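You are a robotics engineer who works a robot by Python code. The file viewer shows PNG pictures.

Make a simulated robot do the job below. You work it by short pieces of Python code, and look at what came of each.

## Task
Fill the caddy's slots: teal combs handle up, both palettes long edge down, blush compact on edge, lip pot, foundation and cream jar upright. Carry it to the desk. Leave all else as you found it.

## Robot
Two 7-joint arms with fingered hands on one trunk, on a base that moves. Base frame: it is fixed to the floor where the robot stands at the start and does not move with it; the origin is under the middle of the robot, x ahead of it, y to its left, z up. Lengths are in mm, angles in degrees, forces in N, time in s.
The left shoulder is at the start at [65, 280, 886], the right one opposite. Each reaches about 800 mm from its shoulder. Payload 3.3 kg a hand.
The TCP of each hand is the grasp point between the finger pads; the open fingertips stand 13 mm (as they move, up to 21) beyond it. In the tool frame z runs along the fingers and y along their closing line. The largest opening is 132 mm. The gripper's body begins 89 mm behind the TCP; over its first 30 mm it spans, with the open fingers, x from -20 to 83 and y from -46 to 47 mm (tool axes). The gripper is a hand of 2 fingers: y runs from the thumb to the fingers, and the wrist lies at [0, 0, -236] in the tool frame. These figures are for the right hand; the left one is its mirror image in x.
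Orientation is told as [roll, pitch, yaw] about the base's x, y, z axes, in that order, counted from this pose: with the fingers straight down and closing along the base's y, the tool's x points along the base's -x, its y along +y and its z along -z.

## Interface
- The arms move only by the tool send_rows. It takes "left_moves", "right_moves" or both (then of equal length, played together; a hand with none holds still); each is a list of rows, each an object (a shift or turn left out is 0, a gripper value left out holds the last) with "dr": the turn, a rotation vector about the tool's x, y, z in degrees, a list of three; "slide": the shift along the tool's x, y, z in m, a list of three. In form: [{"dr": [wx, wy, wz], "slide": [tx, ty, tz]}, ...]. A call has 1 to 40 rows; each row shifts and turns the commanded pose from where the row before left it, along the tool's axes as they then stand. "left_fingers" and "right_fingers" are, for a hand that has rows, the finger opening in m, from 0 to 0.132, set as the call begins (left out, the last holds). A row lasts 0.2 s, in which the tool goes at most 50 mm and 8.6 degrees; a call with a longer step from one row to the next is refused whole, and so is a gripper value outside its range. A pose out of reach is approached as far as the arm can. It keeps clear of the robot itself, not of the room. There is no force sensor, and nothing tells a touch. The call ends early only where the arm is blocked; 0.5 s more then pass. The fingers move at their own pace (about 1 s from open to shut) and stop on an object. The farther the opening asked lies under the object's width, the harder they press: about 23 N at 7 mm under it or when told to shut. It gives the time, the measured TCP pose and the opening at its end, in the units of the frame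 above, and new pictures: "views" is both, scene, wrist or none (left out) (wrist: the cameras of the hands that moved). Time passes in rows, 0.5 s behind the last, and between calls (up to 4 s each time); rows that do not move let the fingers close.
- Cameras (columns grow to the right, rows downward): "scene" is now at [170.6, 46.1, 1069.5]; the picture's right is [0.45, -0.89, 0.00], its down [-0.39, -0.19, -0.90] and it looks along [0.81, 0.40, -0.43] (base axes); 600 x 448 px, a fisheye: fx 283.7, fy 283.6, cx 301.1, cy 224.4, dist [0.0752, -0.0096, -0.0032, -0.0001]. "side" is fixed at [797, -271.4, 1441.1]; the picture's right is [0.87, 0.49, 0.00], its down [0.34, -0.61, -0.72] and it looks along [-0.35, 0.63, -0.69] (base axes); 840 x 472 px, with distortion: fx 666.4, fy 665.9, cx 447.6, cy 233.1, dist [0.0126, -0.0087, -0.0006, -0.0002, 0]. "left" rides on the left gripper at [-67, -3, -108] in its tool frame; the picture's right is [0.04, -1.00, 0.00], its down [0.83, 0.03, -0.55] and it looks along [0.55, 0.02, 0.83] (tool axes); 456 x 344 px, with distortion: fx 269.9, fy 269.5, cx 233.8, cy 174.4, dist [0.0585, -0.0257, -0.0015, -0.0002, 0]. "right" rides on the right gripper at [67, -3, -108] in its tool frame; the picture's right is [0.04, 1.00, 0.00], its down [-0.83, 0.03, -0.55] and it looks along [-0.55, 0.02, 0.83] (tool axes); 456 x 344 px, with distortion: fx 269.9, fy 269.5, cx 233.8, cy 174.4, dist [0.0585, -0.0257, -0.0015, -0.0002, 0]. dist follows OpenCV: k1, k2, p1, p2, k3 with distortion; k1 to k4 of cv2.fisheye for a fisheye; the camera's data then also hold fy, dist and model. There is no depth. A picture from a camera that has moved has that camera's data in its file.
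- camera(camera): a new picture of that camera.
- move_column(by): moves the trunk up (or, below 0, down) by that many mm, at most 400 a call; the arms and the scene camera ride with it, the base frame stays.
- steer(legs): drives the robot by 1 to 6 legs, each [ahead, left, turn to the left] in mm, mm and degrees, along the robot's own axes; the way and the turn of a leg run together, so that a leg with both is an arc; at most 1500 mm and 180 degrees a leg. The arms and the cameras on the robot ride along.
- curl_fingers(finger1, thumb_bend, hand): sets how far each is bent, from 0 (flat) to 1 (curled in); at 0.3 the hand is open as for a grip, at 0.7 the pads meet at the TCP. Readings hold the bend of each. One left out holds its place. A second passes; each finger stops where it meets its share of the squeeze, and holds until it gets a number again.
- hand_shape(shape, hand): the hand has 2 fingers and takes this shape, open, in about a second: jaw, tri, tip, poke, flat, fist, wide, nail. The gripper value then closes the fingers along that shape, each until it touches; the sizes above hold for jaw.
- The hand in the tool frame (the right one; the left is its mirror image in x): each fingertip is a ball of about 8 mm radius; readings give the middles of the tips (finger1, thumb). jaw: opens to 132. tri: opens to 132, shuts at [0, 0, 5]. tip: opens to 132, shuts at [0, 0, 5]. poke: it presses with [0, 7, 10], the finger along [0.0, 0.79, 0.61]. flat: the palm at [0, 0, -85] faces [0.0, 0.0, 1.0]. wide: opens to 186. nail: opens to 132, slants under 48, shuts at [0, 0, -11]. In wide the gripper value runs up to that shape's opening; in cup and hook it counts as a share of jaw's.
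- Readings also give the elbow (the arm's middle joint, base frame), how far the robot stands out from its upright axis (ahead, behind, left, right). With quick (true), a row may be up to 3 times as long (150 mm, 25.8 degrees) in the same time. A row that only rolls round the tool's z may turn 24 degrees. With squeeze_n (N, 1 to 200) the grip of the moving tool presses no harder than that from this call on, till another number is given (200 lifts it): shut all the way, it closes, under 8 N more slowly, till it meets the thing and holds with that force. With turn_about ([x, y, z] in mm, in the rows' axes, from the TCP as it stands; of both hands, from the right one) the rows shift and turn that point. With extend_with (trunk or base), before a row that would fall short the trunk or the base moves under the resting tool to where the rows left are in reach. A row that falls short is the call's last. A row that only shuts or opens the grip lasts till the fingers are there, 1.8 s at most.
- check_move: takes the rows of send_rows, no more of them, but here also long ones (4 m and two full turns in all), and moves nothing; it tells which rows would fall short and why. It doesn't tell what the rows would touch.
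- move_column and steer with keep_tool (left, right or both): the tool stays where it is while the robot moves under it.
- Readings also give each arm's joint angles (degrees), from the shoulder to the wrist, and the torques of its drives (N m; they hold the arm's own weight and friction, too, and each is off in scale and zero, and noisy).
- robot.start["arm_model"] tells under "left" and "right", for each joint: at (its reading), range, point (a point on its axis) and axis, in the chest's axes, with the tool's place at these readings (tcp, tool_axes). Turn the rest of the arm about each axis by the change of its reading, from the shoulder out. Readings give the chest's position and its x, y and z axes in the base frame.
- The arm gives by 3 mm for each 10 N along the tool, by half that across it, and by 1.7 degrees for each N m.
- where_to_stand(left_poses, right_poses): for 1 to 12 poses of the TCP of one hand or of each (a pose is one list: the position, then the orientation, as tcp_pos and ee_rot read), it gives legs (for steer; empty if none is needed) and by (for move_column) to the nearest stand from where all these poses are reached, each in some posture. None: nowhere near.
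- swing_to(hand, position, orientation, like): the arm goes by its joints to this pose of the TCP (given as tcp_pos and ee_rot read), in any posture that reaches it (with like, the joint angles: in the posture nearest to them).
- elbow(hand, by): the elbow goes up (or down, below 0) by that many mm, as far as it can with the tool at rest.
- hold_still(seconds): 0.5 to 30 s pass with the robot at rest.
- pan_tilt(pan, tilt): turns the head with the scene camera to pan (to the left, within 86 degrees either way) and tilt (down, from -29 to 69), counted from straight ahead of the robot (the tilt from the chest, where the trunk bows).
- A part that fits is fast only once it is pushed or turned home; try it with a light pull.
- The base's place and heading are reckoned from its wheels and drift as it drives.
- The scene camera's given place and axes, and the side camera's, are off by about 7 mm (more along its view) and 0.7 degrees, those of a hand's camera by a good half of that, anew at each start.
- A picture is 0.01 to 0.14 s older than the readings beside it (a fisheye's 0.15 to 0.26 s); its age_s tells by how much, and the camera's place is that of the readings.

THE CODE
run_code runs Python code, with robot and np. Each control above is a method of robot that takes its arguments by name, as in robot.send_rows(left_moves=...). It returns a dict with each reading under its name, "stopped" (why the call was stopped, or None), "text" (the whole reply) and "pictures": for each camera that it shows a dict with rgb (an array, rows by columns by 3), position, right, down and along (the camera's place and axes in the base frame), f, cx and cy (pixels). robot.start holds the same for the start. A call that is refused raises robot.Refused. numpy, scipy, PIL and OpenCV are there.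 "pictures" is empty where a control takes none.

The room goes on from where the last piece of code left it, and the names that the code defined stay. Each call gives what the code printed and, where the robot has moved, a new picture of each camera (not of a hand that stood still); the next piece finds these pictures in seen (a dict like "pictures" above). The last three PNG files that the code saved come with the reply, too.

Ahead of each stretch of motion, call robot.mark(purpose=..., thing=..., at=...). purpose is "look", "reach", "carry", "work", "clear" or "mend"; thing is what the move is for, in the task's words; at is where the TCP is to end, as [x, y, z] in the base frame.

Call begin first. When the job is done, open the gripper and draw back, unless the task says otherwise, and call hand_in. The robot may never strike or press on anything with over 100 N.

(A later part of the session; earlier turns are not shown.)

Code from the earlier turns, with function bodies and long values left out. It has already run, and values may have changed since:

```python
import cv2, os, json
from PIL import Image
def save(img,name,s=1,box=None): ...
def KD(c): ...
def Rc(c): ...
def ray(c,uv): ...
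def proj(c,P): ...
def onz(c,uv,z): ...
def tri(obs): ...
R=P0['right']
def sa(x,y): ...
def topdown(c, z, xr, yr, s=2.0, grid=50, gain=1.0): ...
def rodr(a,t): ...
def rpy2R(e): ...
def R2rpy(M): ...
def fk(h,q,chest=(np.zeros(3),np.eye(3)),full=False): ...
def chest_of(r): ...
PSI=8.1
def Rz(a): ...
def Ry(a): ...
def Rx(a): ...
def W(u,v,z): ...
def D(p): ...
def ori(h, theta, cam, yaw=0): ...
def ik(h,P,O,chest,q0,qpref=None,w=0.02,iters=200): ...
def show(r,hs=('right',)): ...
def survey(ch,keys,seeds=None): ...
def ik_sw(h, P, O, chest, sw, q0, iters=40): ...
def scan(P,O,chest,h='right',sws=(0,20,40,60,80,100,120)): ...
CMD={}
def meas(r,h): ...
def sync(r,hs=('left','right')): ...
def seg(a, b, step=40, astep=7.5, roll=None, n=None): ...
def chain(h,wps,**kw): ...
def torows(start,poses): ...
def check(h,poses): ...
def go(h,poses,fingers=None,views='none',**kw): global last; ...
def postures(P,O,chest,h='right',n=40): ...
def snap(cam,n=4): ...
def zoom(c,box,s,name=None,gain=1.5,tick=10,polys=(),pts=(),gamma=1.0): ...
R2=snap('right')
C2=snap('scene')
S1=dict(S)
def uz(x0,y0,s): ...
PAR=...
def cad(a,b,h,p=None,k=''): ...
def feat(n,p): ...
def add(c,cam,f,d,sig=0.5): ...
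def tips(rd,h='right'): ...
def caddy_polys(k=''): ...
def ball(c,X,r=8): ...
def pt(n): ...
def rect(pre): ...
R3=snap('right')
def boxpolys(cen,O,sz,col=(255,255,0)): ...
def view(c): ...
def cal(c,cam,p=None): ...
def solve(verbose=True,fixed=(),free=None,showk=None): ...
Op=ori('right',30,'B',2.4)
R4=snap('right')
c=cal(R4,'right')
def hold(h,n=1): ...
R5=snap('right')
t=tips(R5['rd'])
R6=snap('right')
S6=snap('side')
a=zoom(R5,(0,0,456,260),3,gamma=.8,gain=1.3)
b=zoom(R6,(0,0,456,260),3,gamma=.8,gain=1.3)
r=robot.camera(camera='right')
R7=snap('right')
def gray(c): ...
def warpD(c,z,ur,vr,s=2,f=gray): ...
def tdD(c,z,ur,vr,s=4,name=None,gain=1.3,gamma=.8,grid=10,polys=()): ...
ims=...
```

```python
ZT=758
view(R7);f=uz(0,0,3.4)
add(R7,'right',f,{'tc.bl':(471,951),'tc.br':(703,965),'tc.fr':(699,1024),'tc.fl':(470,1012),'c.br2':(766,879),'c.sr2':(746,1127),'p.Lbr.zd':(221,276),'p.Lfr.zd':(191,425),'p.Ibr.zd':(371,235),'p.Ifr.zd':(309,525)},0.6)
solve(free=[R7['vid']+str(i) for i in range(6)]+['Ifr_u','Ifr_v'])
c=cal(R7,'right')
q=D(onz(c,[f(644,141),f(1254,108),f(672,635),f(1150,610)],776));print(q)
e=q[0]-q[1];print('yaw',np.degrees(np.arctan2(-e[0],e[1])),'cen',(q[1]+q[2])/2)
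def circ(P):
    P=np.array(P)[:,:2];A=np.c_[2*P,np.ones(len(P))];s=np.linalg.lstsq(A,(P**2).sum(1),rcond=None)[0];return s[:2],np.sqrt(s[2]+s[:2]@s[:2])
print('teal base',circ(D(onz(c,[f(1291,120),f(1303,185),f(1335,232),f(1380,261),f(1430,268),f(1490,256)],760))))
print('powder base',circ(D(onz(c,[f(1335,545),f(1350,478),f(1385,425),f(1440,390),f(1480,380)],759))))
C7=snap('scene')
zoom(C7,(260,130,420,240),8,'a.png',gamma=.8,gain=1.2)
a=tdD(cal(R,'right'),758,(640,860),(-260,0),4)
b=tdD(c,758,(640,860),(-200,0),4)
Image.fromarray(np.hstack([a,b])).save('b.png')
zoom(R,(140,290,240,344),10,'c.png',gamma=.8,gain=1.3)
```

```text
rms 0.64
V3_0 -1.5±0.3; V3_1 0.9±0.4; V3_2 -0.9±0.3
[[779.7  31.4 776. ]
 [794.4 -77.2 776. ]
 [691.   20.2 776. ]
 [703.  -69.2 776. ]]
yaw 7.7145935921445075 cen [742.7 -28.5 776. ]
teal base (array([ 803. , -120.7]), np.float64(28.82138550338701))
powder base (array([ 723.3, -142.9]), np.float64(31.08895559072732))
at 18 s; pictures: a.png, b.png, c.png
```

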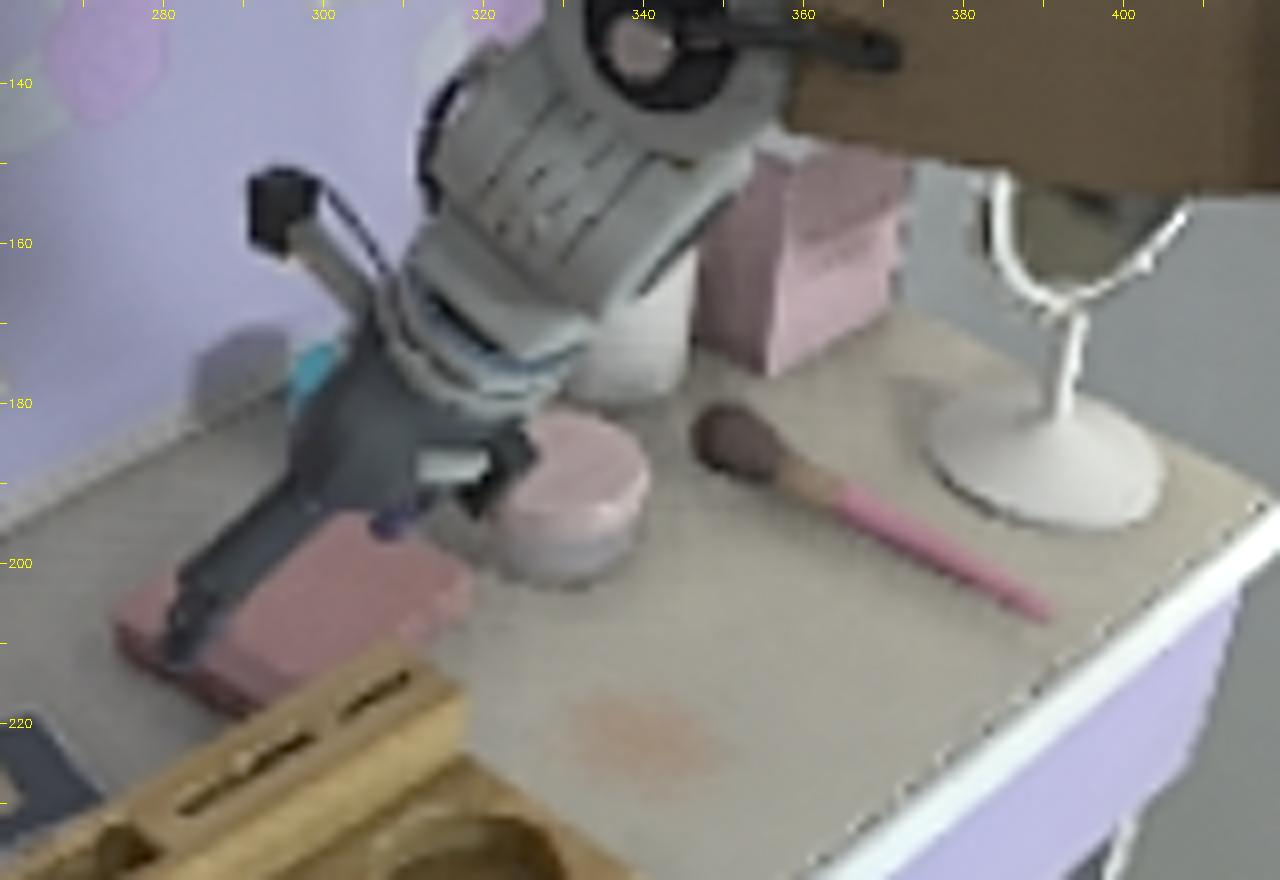

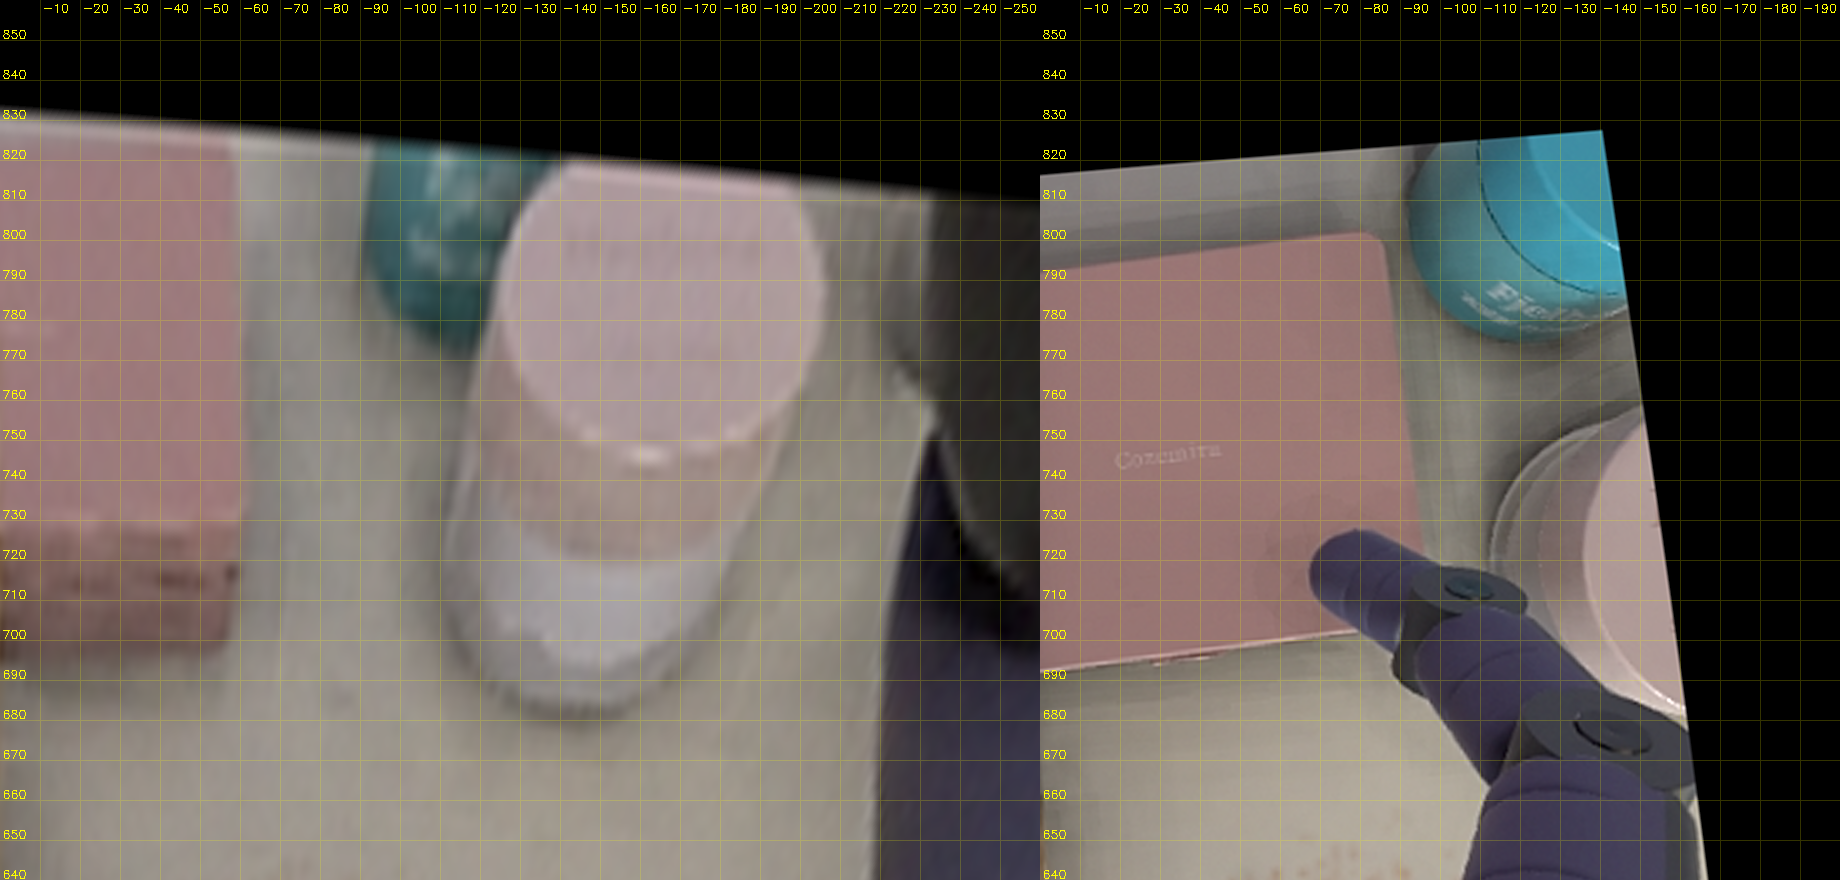

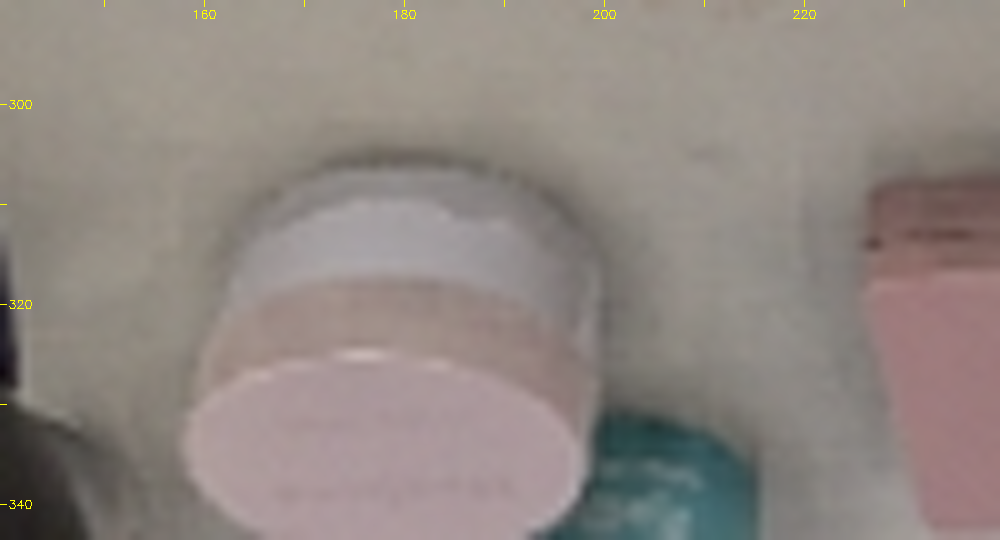

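```python
robot.mark(purpose='mend',thing='pink palette',at=W(738,-6,790).round().tolist())
O1=ori('right',30,'B',2.4)
r=go('right',chain('right',[(W(737,-30,802),O1)],step=14),fingers=64)
t=[D(x) for x in tips(r)];print(t)
zt=np.mean([x[2] for x in t]);dz=(776+8-2.5)-zt;print(dz)
z=802+dz
O2=ori('right',30,'B',-4)
r=go('right',chain('right',[(W(737,-30,z),O1,{'step':10})])+hold('right',0))
print([D(x) for x in tips(r)])
r=go('right',chain('right',[(W(737,-6,z),O2,{'step':6}),(W(722,-6,z+22),ori('right',30,'B',0),{'step':12})]))
R8=snap('right');zoom(R8,(0,0,456,344),3.4,'a.png',gamma=.8,gain=1.3)
```

```text
stopped: None t 18.6
right tcpD [736.9 -28.6 802.7] rot [-0.2, 29.8, -169.7] w 55.3 tips [[-0.3, 31.4, 5.0], [-0.4, -38.9, 5.1]] q [87.1, 49.1, -104.4, 52.0, -43.2, 6.1, -173.6] tq [14.19, 2.25, 4.8, -1.89, 0.78, -0.15, -0.02] elbD [ 388.7   -5.7 1120.9]
base [78.4, 493.2, 8.0] chest [92.1, 491.6, 1148.5] [0.9886, 0.1443, -0.0433] travel [-428.0, 332.0]
errD [-0.1  1.4  0.7] ang 0.28
[array([740.4, -59.9, 798.1]), array([737.5,  10.4, 798.2])]
-16.655229272238557
stopped: None t 19.6
right tcpD [737.9 -28.9 787.4] rot [0.2, 30.0, -169.7] w 64.5 tips [[0.3, 39.5, 4.7], [0.2, -41.2, 5.1]] q [86.2, 47.9, -108.7, 51.1, -38.7, 7.4, -171.1] tq [11.41, 1.33, 3.08, -2.11, 0.39, -0.07, -0.09] elbD [ 391.5   -1.2 1116.8]
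base [78.4, 493.2, 8.0] chest [91.3, 491.9, 1149.8] [0.9886, 0.1443, -0.0419] travel [-428.0, 332.0]
errD [0.9 1.1 2.1] ang 0.35
[array([742. , -68.2, 783.6]), array([739.1,  12.4, 783. ])]
stopped: None t 21.4
right tcpD [719.9  -5.5 808. ] rot [0.0, 29.9, -172.0] w 63.2 tips [[0.6, 39.3, 5.0], [-0.5, -40.3, 4.0]] q [93.1, 53.1, -111.7, 67.8, -41.8, -1.0, -161.8] tq [14.16, 0.44, 5.73, -2.38, 0.61, -0.14, -0.06] elbD [ 375.5  -20.3 1138.6]
base [78.4, 493.2, 8.0] chest [92.6, 491.4, 1144.3] [0.9885, 0.1444, -0.044] travel [-428.0, 332.0]
errD [-2.1  0.5  0.7] ang 0.14
at 21 s; pictures: scene, right, side, a.png
```

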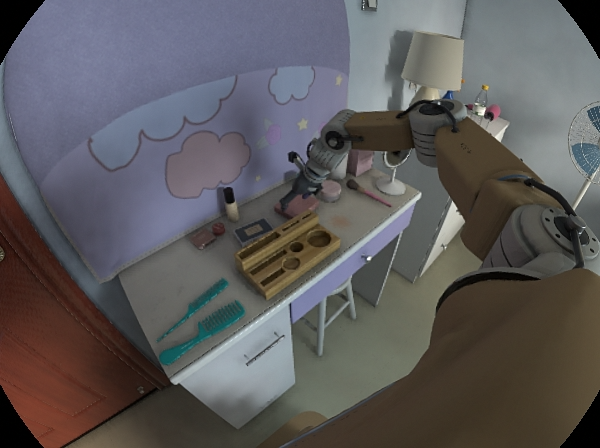

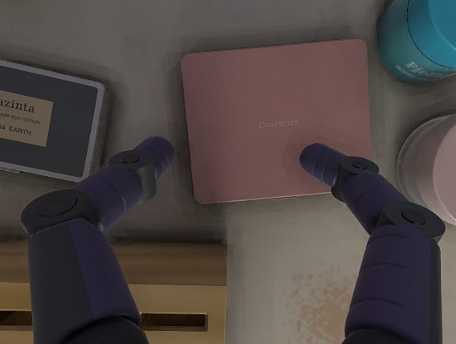

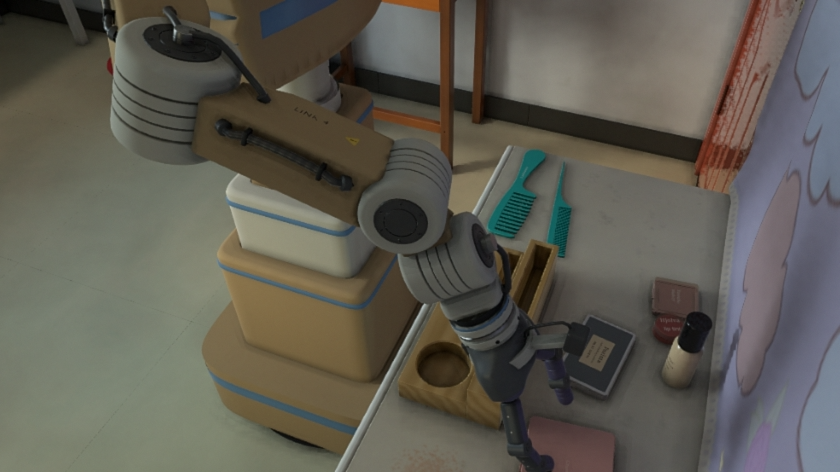

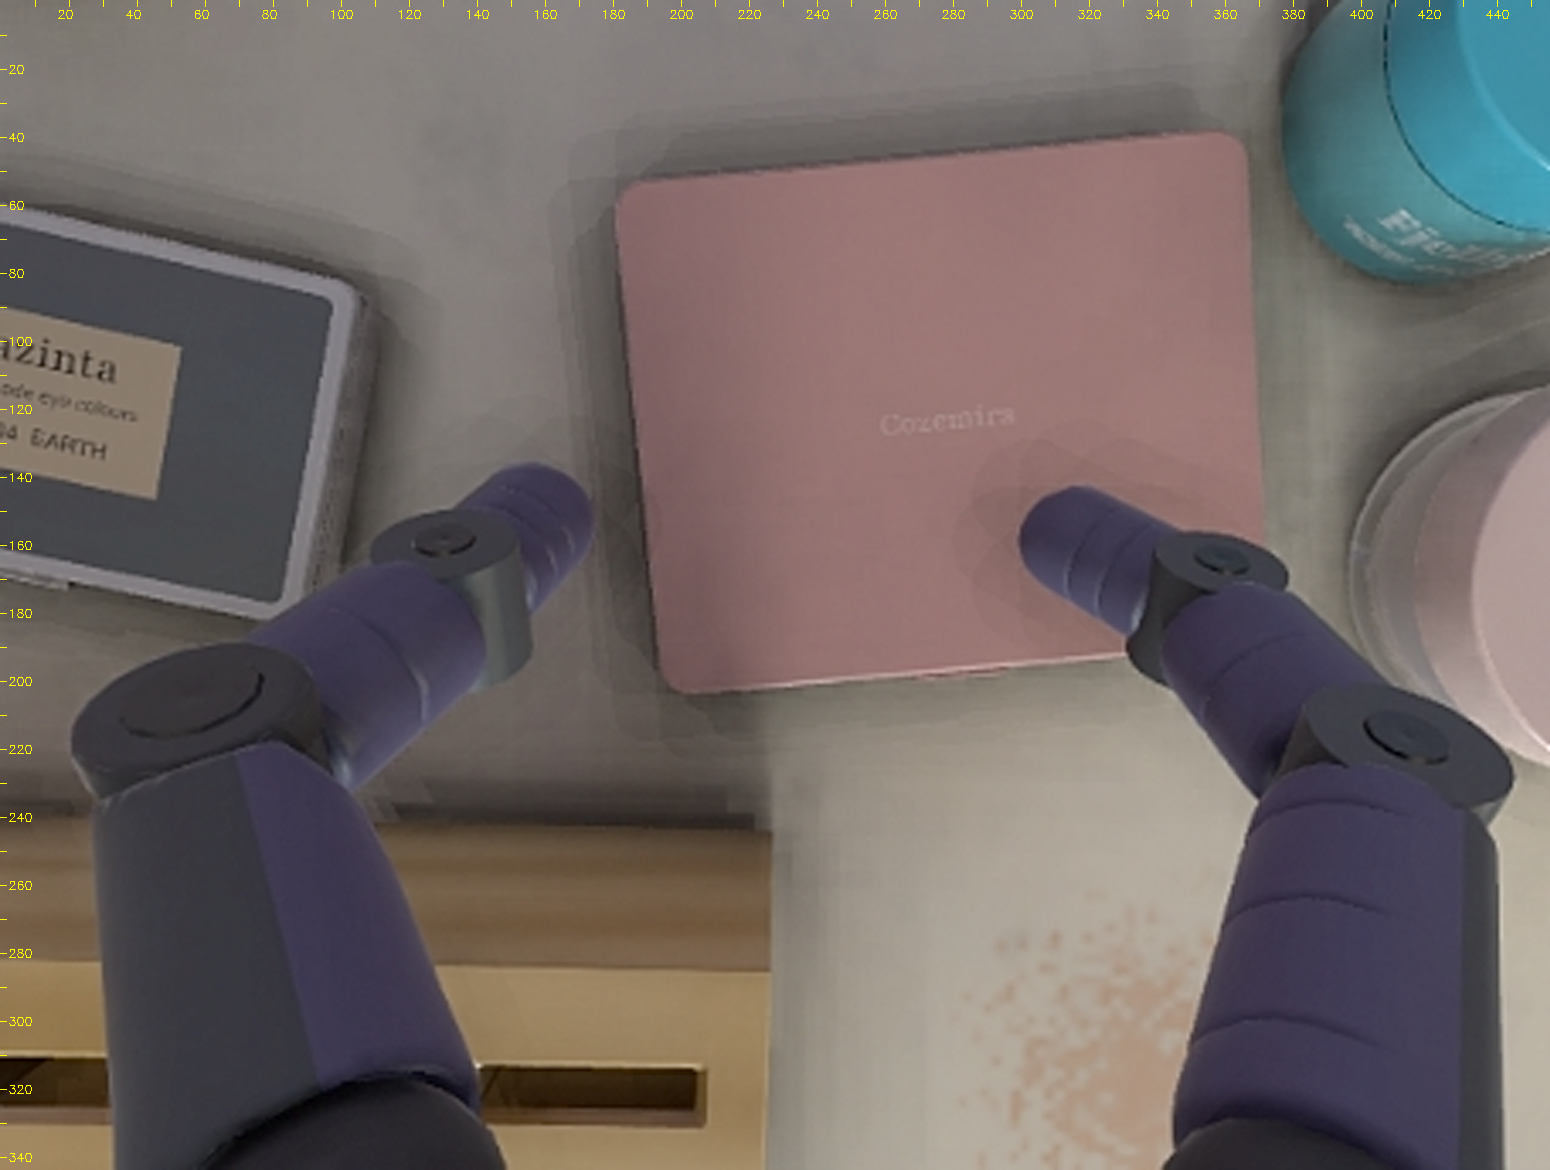

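```python
view(R8);f=uz(0,0,3.4)
add(R8,'right',f,{'tc.bl':(477,1064),'tc.br':(707,1065),'tc.fr':(706,1128),'c.br2':(769,967),'p.Lbr.zd':(182,346),'p.Lfr.zd':(157,499),'p.Ibr.zd':(335,295),'p.Ifr.zd':(280,602)},0.6)
solve(free=[R8['vid']+str(i) for i in range(6)])
c=cal(R8,'right')
q=D(onz(c,[f(611,187),f(1248,127),f(660,697),f(1120,655)],776));print(q)
e=q[0]-q[1];print('yaw',np.degrees(np.arctan2(-e[0],e[1])),'cen',(q[1]+q[2])/2)
S8=snap('side');zoom(S8,(460,330,640,472),6,'a.png',gamma=.8,gain=1.3)
```

```text
rms 0.75
  big right V4_ tc.bl [-3.5 -1. ]
V4_0 -1.2±0.3; V4_1 0.3±0.4; V4_2 0.9±0.3
[[780.   32.  776. ]
 [794.6 -77.3 776. ]
 [691.3  21.1 776. ]
 [702.2 -61.9 776. ]]
yaw 7.604649666290911 cen [743.  -28.1 776. ]
at 21 s; pictures: a.png
```

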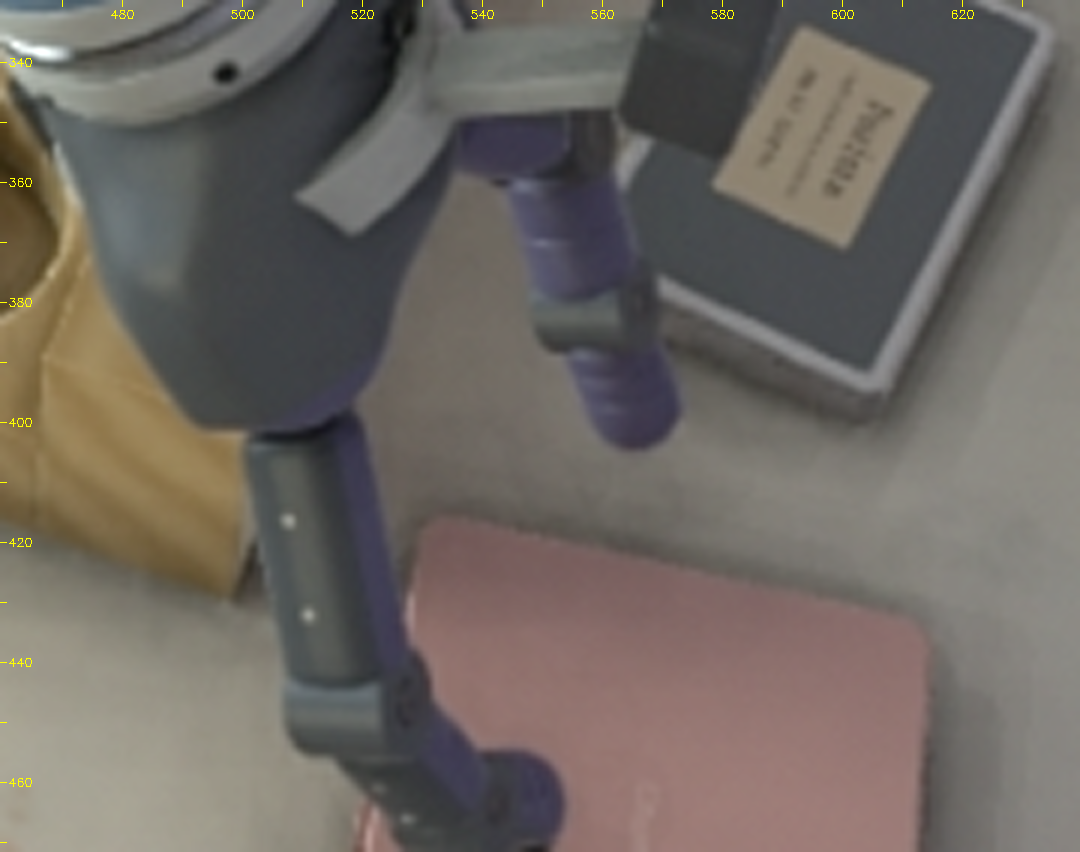

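```python
def toolpt(c,uv,x):
    # pixel of the hand camera -> point in the tool frame on the plane tool x = x
    cc=cal(c,'right');P,O=meas(c['rd'],'right');o=O.T@(cc['position']-P);d=O.T@ray(cc,uv);return o+d*(x-o[0])/d[0]
f=uz(0,0,3.4)
for c,pp in((R3,[(155,705),(245,533),(1371,574),(1458,757)]),(R7,[(140,715),(356,538),(1304,570),(1458,755)]),(R8,[(192,697),(444,540),(1222,560),(1407,735)])):
    print(c['rd']['right_gripper_width'],[toolpt(c,f(*p),10).round(0).tolist() for p in pp])
O1=ori('right',30,'B',6)
ps=chain('right',[(W(752,-27,803),O1,{'step':14}),(W(755.5,-27.5,772),O1,{'step':14})])
check('right',ps);
```

```text
122.8 [[10.0, -62.0, -51.0], [10.0, -69.0, -20.0], [10.0, 67.0, -18.0], [10.0, 58.0, -51.0]]
81.6 [[10.0, -62.0, -53.0], [10.0, -56.0, -21.0], [10.0, 57.0, -19.0], [10.0, 56.0, -51.0]]
63.2 [[10.0, -59.0, -49.0], [10.0, -46.0, -19.0], [10.0, 49.0, -16.0], [10.0, 54.0, -48.0]]
6 every row is in reach
right fingertips at the last pose, as now bent (base frame): [[763.0, 42.0, 768.0], [744.0, 119.0, 769.0]]
at 21 s; pictures: scene, side
```

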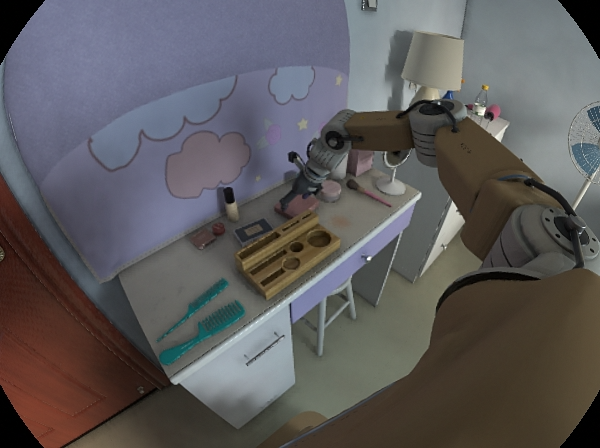

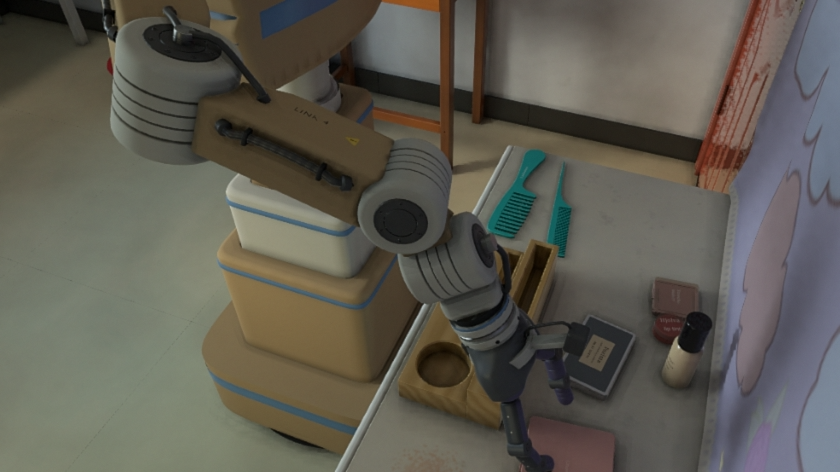

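```python
Op=ori('right',28,'B',7.6)
tp=W(720.5,-30.5,767.0);Pg=tp-5.5*Op[:,2]
ps1=chain('right',[(Pg+[0,0,30],Op,{'step':8})]);ps2=seg(ps1[-1],(Pg,Op),step=12)
check('right',ps1+ps2)
robot.mark(purpose='mend',thing='pink palette',at=Pg.round().tolist())
r=go('right',ps1+[ps1[-1]],fingers=119)
R9=snap('right',1);t=tips(r);c=cal(R9,'right')
drop=boxpolys(W(743,-28.2,767),Rz(PSI+7.6),(90,110,18))
zoom(c,(0,0,456,344),3,'a.png',polys=[ball(c,x) for x in t]+[ball(c,np.array(x)-[0,0,30]) for x in t]+drop,gamma=.8,gain=1.3)
```

```text
7 every row is in reach
right fingertips at the last pose, as now bent (base frame): [[728.0, 34.0, 768.0], [706.0, 110.0, 768.0]]
stopped: None t 22.9
right tcpD [717.3 -31.5 802.6] rot [-0.3, 28.0, -164.4] w 118.5 tips [[0.7, 67.1, 5.0], [0.2, -68.9, 5.0]] q [95.9, 51.4, -121.1, 58.2, -37.5, 13.6, -170.1] tq [13.83, 0.07, 5.1, -2.96, 0.62, -0.18, -0.01] elbD [ 378.3  -15.5 1141.6]
base [78.4, 493.2, 8.0] chest [93.6, 491.2, 1142.7] [0.9885, 0.1443, -0.045] travel [-428.0, 332.0]
errD [-0.6 -0.6  0.7] ang 0.27
at 23 s; pictures: scene, right, side, a.png
```

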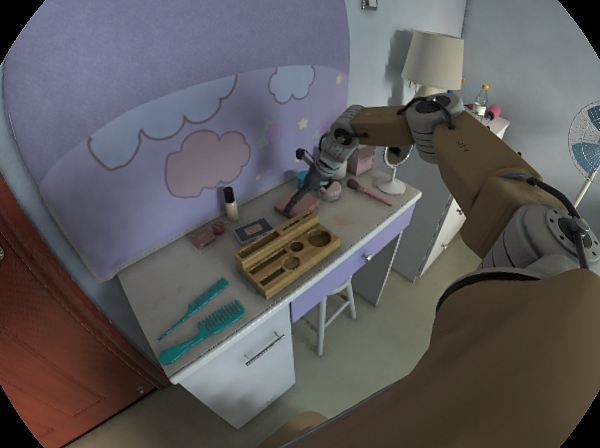

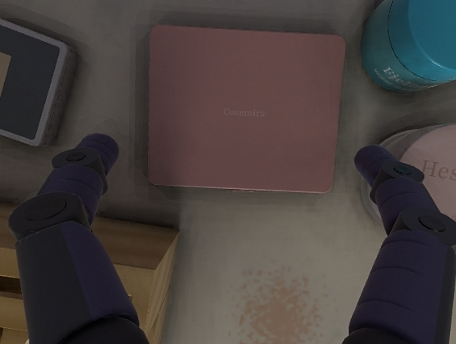

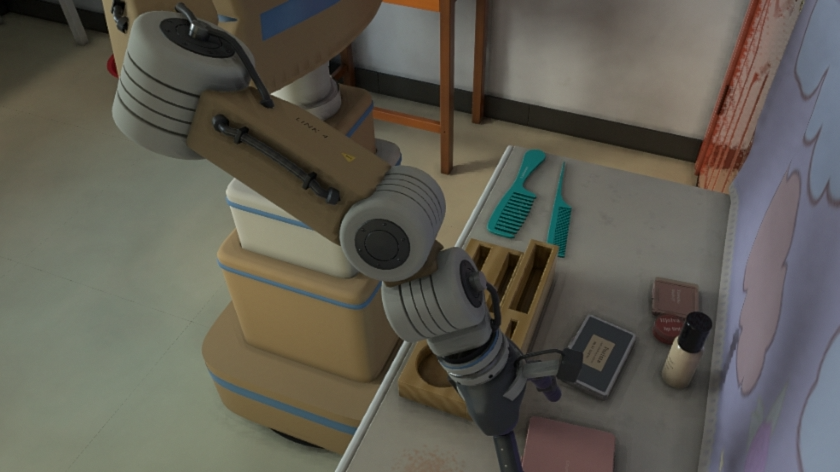

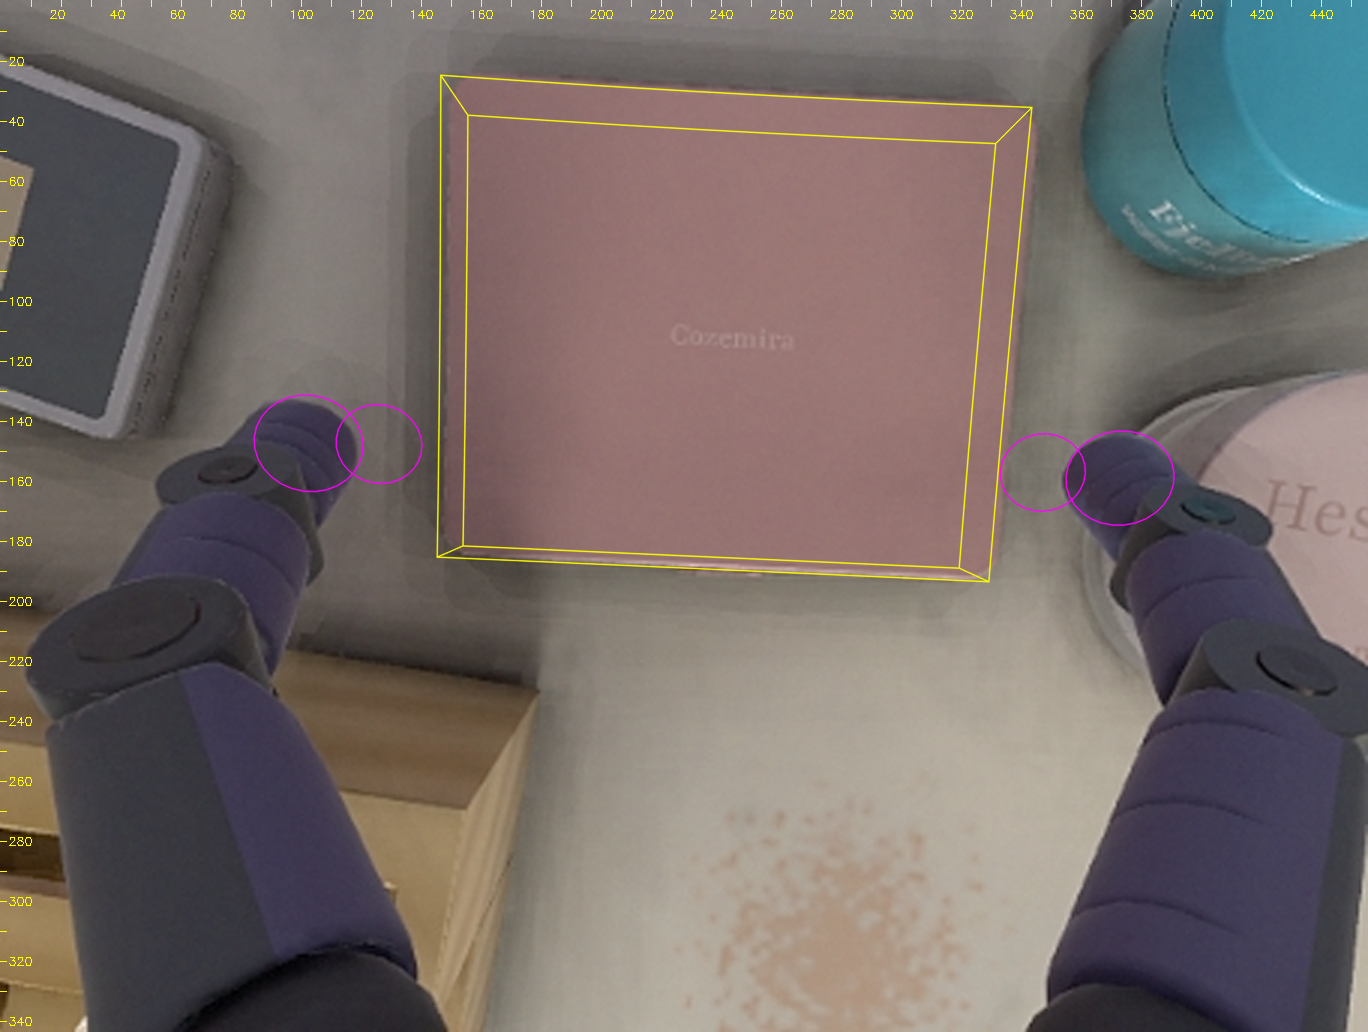

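```python
Pg2=Pg+W(0.5,-2.5,-1)
r=go('right',chain('right',[(Pg2+[0,0,16],Op),(Pg2,Op,{'step':9})]))
print([D(x) for x in tips(r)]);Ra=snap('right',1)
r=go('right',hold('right',4),fingers=101)
print([D(x) for x in tips(r)]);Rb=snap('right',1)
a=zoom(Ra,(0,0,456,260),3,gamma=.8,gain=1.3);b=zoom(Rb,(0,0,456,260),3,gamma=.8,gain=1.3);Image.fromarray(np.vstack([a,b])).save('a.png')
```

```text
stopped: None t 23.9
right tcpD [719.3 -31.7 770.6] rot [-0.3, 27.9, -164.4] w 118.5 tips [[0.7, 67.1, 5.0], [0.2, -68.9, 5.0]] q [89.2, 48.5, -120.9, 52.5, -32.3, 15.1, -169.9] tq [15.09, 1.99, 4.36, -2.59, 0.66, -0.19, -0.04] elbD [ 387.5   -4.  1123.6]
base [78.4, 493.2, 8.0] chest [91.7, 490.1, 1149.5] [0.9886, 0.1443, -0.0428] travel [-431.0, 330.0]
errD [ 0.9  1.7 -0.3] ang 0.29
[array([731.2, -97.8, 766.2]), array([712.6,  37. , 766.6])]
stopped: None t 25.8
right tcpD [719.1 -31.2 770.7] rot [-0.2, 27.9, -164.4] w 106.1 tips [[0.1, 59.9, 5.6], [0.4, -61.9, 4.5]] q [89.2, 48.6, -120.9, 52.8, -32.3, 14.7, -169.9] tq [13.98, 1.77, 4.17, -3.12, 0.57, 0.02, -0.06] elbD [ 390.4   -6.7 1120.3]
base [78.4, 493.2, 8.0] chest [91.5, 490.2, 1149.5] [0.9886, 0.1443, -0.0427] travel [-431.0, 330.0]
errD [ 0.6  2.1 -0.2] ang 0.2
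[array([729.7, -90.2, 765.6]), array([713.3,  30.5, 767.1])]
at 26 s; pictures: scene, right, side, a.png
```

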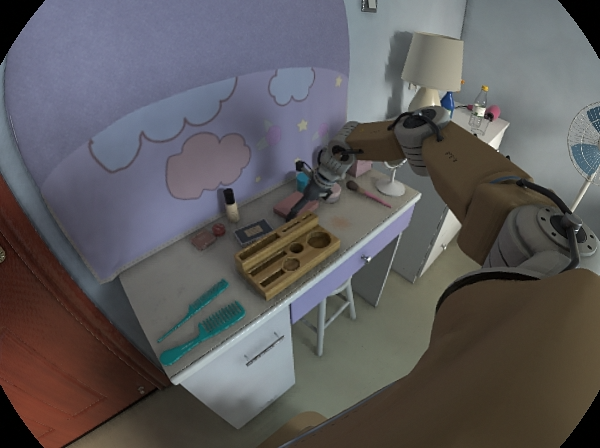

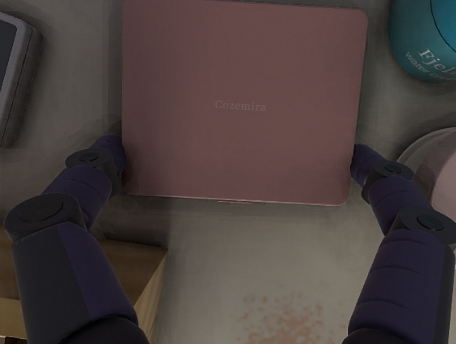

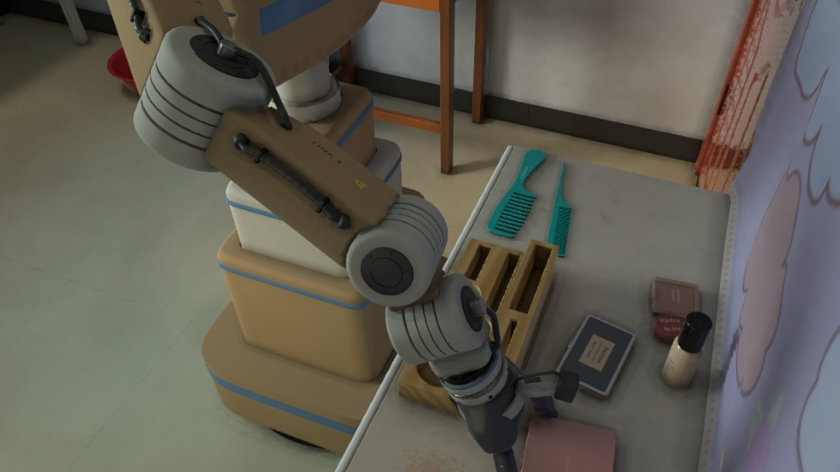

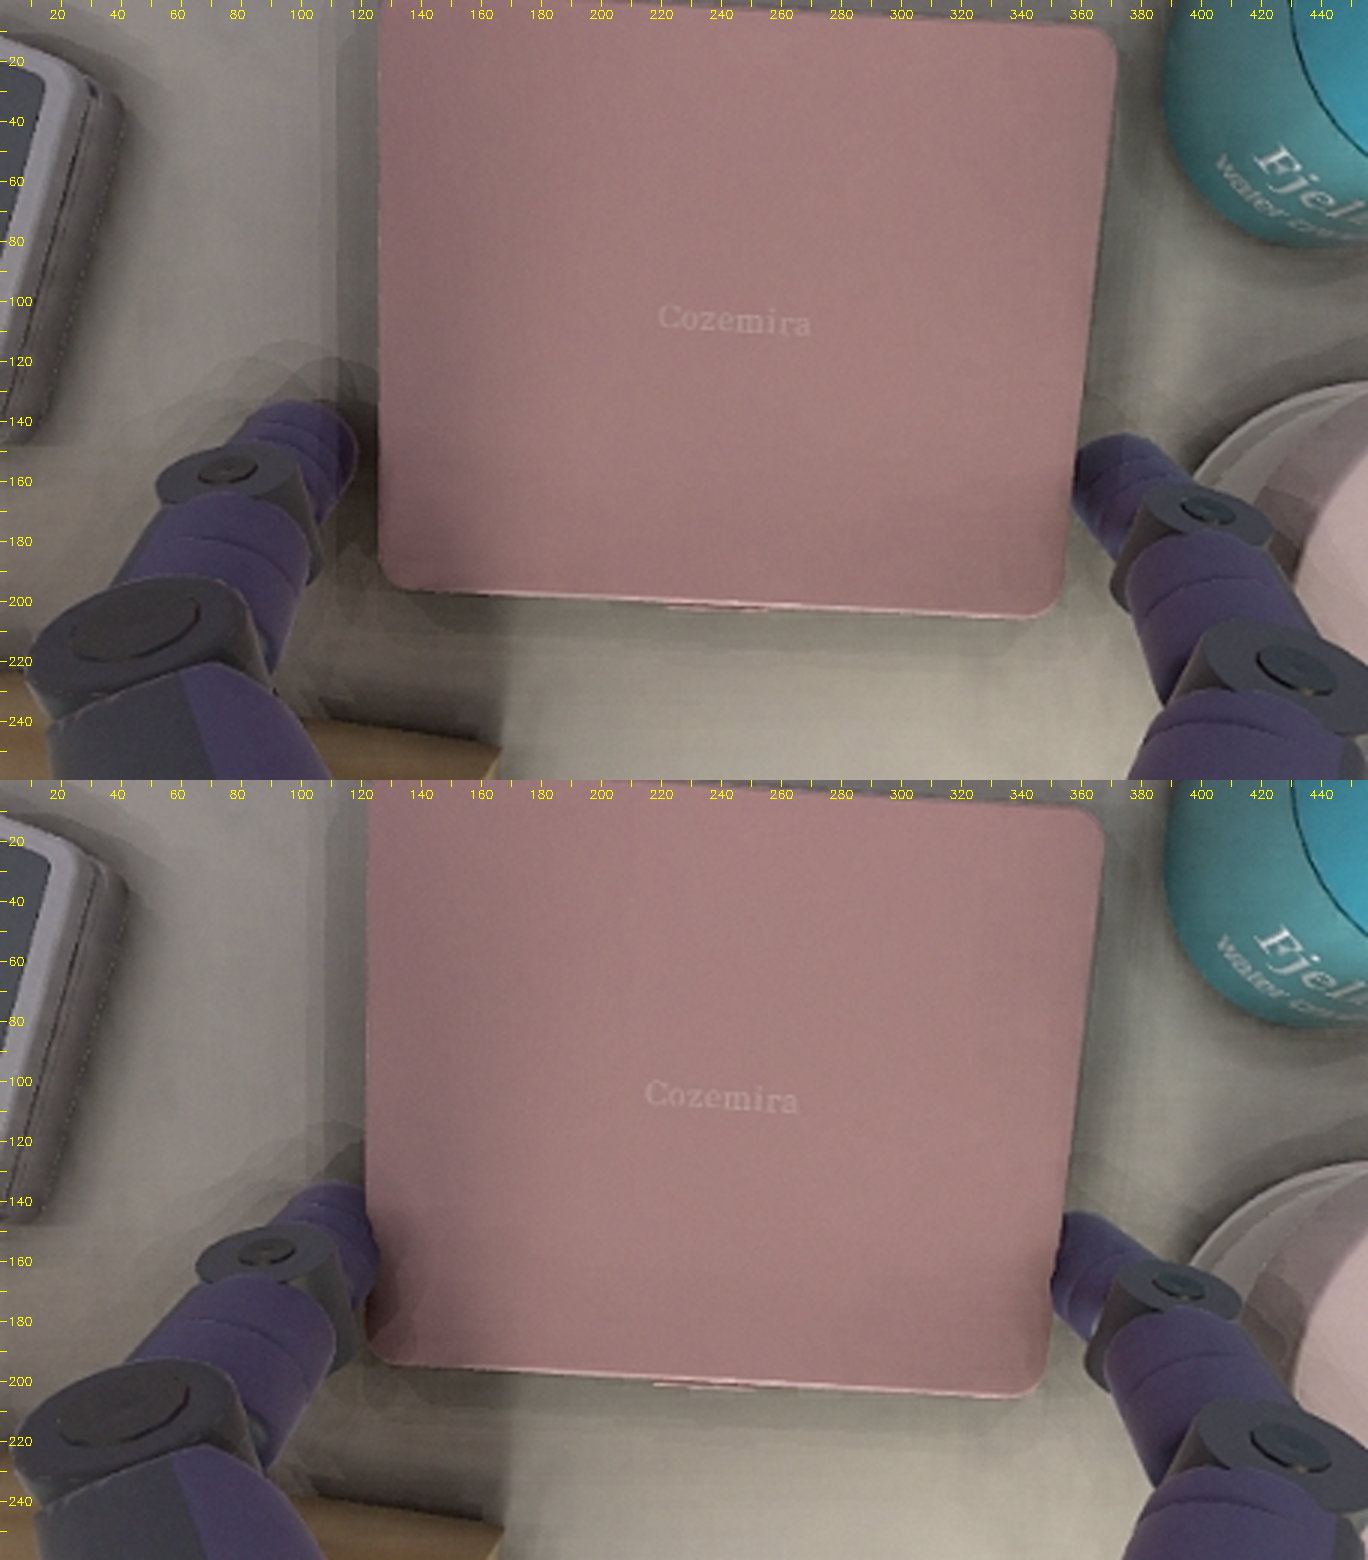

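```python
robot.mark(purpose='carry',thing='pink palette',at=W(643,176,843).round().tolist())
r=go('right',chain('right',[(Pg2+[0,0,18],Op,{'step':6})]))
Rc_=snap('right',1);Sc=snap('side',2)
a=zoom(Rc_,(0,0,456,260),3,'a.png',gamma=.8,gain=1.3)
zoom(Sc,(460,330,640,472),6,'b.png',gamma=.8,gain=1.3)
```

```text
stopped: None t 26.7
right tcpD [719.  -32.2 788.5] rot [-0.3, 27.9, -164.4] w 106.2 tips [[0.1, 59.9, 5.6], [0.4, -61.9, 4.5]] q [92.2, 49.7, -121.1, 54.8, -34.6, 14.5, -170.0] tq [14.5, 0.41, 4.68, -3.32, 0.78, -0.08, -0.06] elbD [ 383.3   -9.6 1135. ]
base [78.4, 493.2, 8.0] chest [91.6, 490.0, 1149.5] [0.9886, 0.1444, -0.0428] travel [-431.0, 330.0]
errD [ 0.6  1.1 -0.4] ang 0.29
at 27 s; pictures: scene, right, side, a.png, b.png
```

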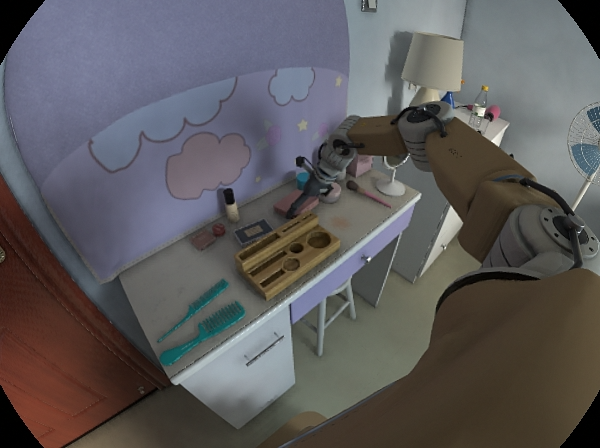

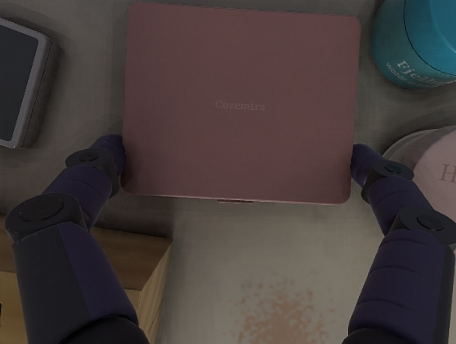

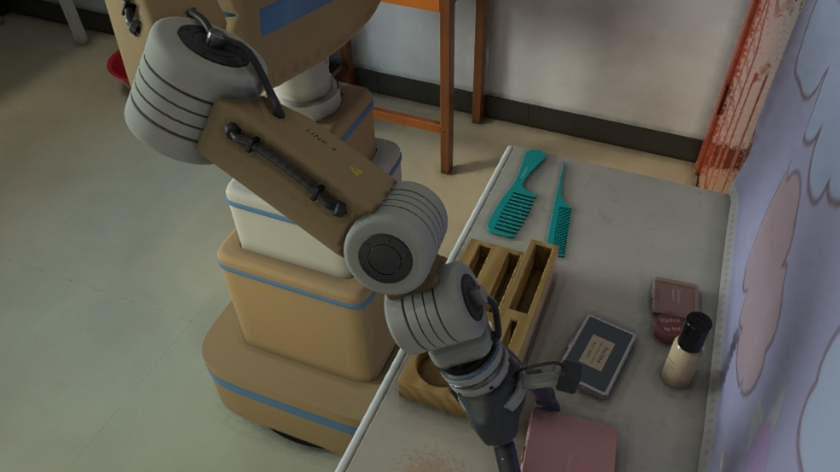

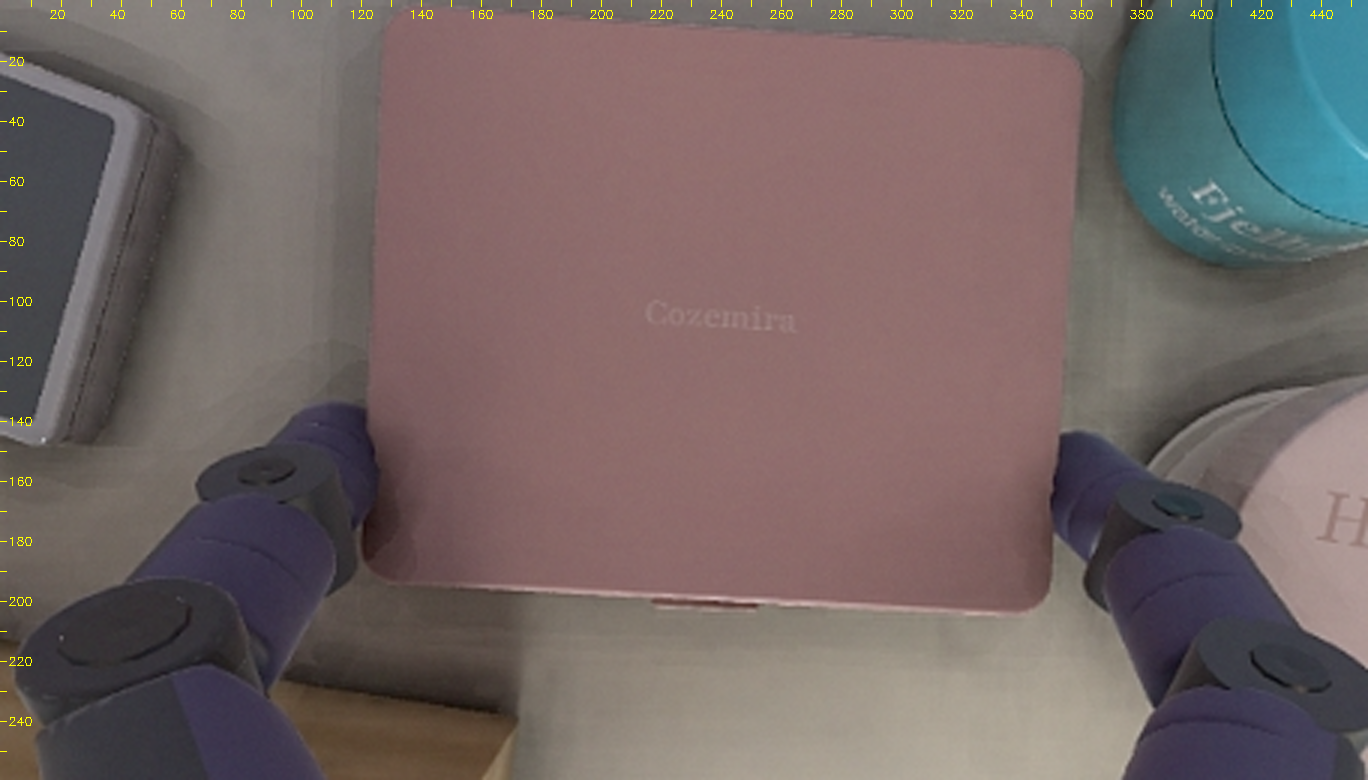

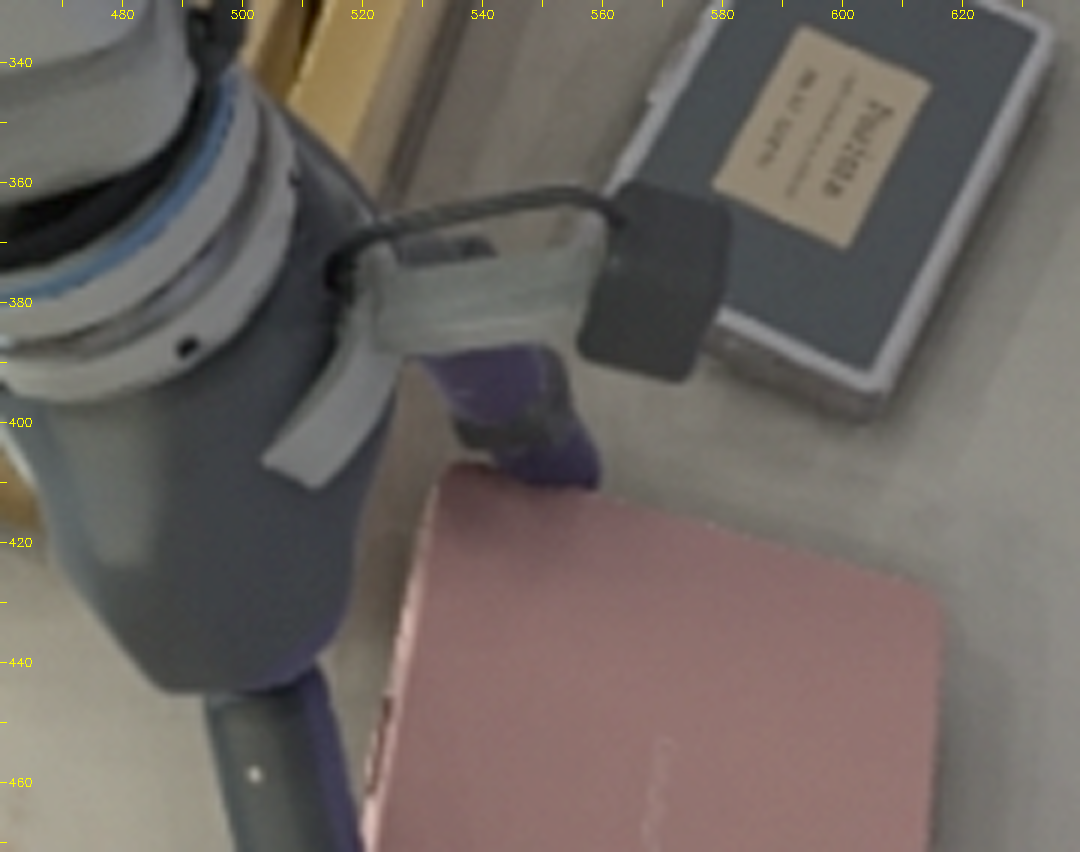

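```python
def smooth(h,pts,Ofin,n,roll=None,r0=0.,r1=1.):
    # flowing path through pts (spline), turning between the shares r0 and r1 of the way
    from scipy.interpolate import PchipInterpolator
    P0_,O0=CMD[h];Pp=np.array([P0_]+[np.array(p,float) for p in pts]);d=np.r_[0,np.cumsum(np.linalg.norm(np.diff(Pp,axis=0),axis=1))];d/=d[-1]
    sp=PchipInterpolator(d,Pp);t=np.arange(1,n+1)/n
    oo=[O0]+[o for p,o in seg((P0_,O0),(P0_,Ofin),roll=roll,n=1000)]
    s=np.clip((t-r0)/(r1-r0),0,1)
    out=[(sp(a),oo[int(round(b*1000))]) for a,b in zip(t,s)]
    rw=torows(CMD[h],out);print('max step',max(np.linalg.norm(x['slide']) for x in rw)*1000,'max turn',max(np.linalg.norm(x['dr']) for x in rw))
    return out
sl=D(cad(PAR['pk_a'],PAR['pk_b'],PAR['h2']));print(sl)
Oh=ori('right',57,'A',0.4)
ps=smooth('right',[W(712,-25,850),W(680,60,915),W(sl[0]-4,sl[1],912)],Oh,28,roll=1,r0=0.17)
check('right',ps+seg(ps[-1],(W(sl[0]-4,sl[1],845),Oh)));
```

```text
[643.3 176.4 817.9]
max step 12.27659557839078 max turn 8.2628578112379
30 every row is in reach
right fingertips at the last pose, as now bent (base frame): [[604.0, 325.0, 842.0], [621.0, 204.0, 842.0]]
at 27 s; pictures: scene, side
```

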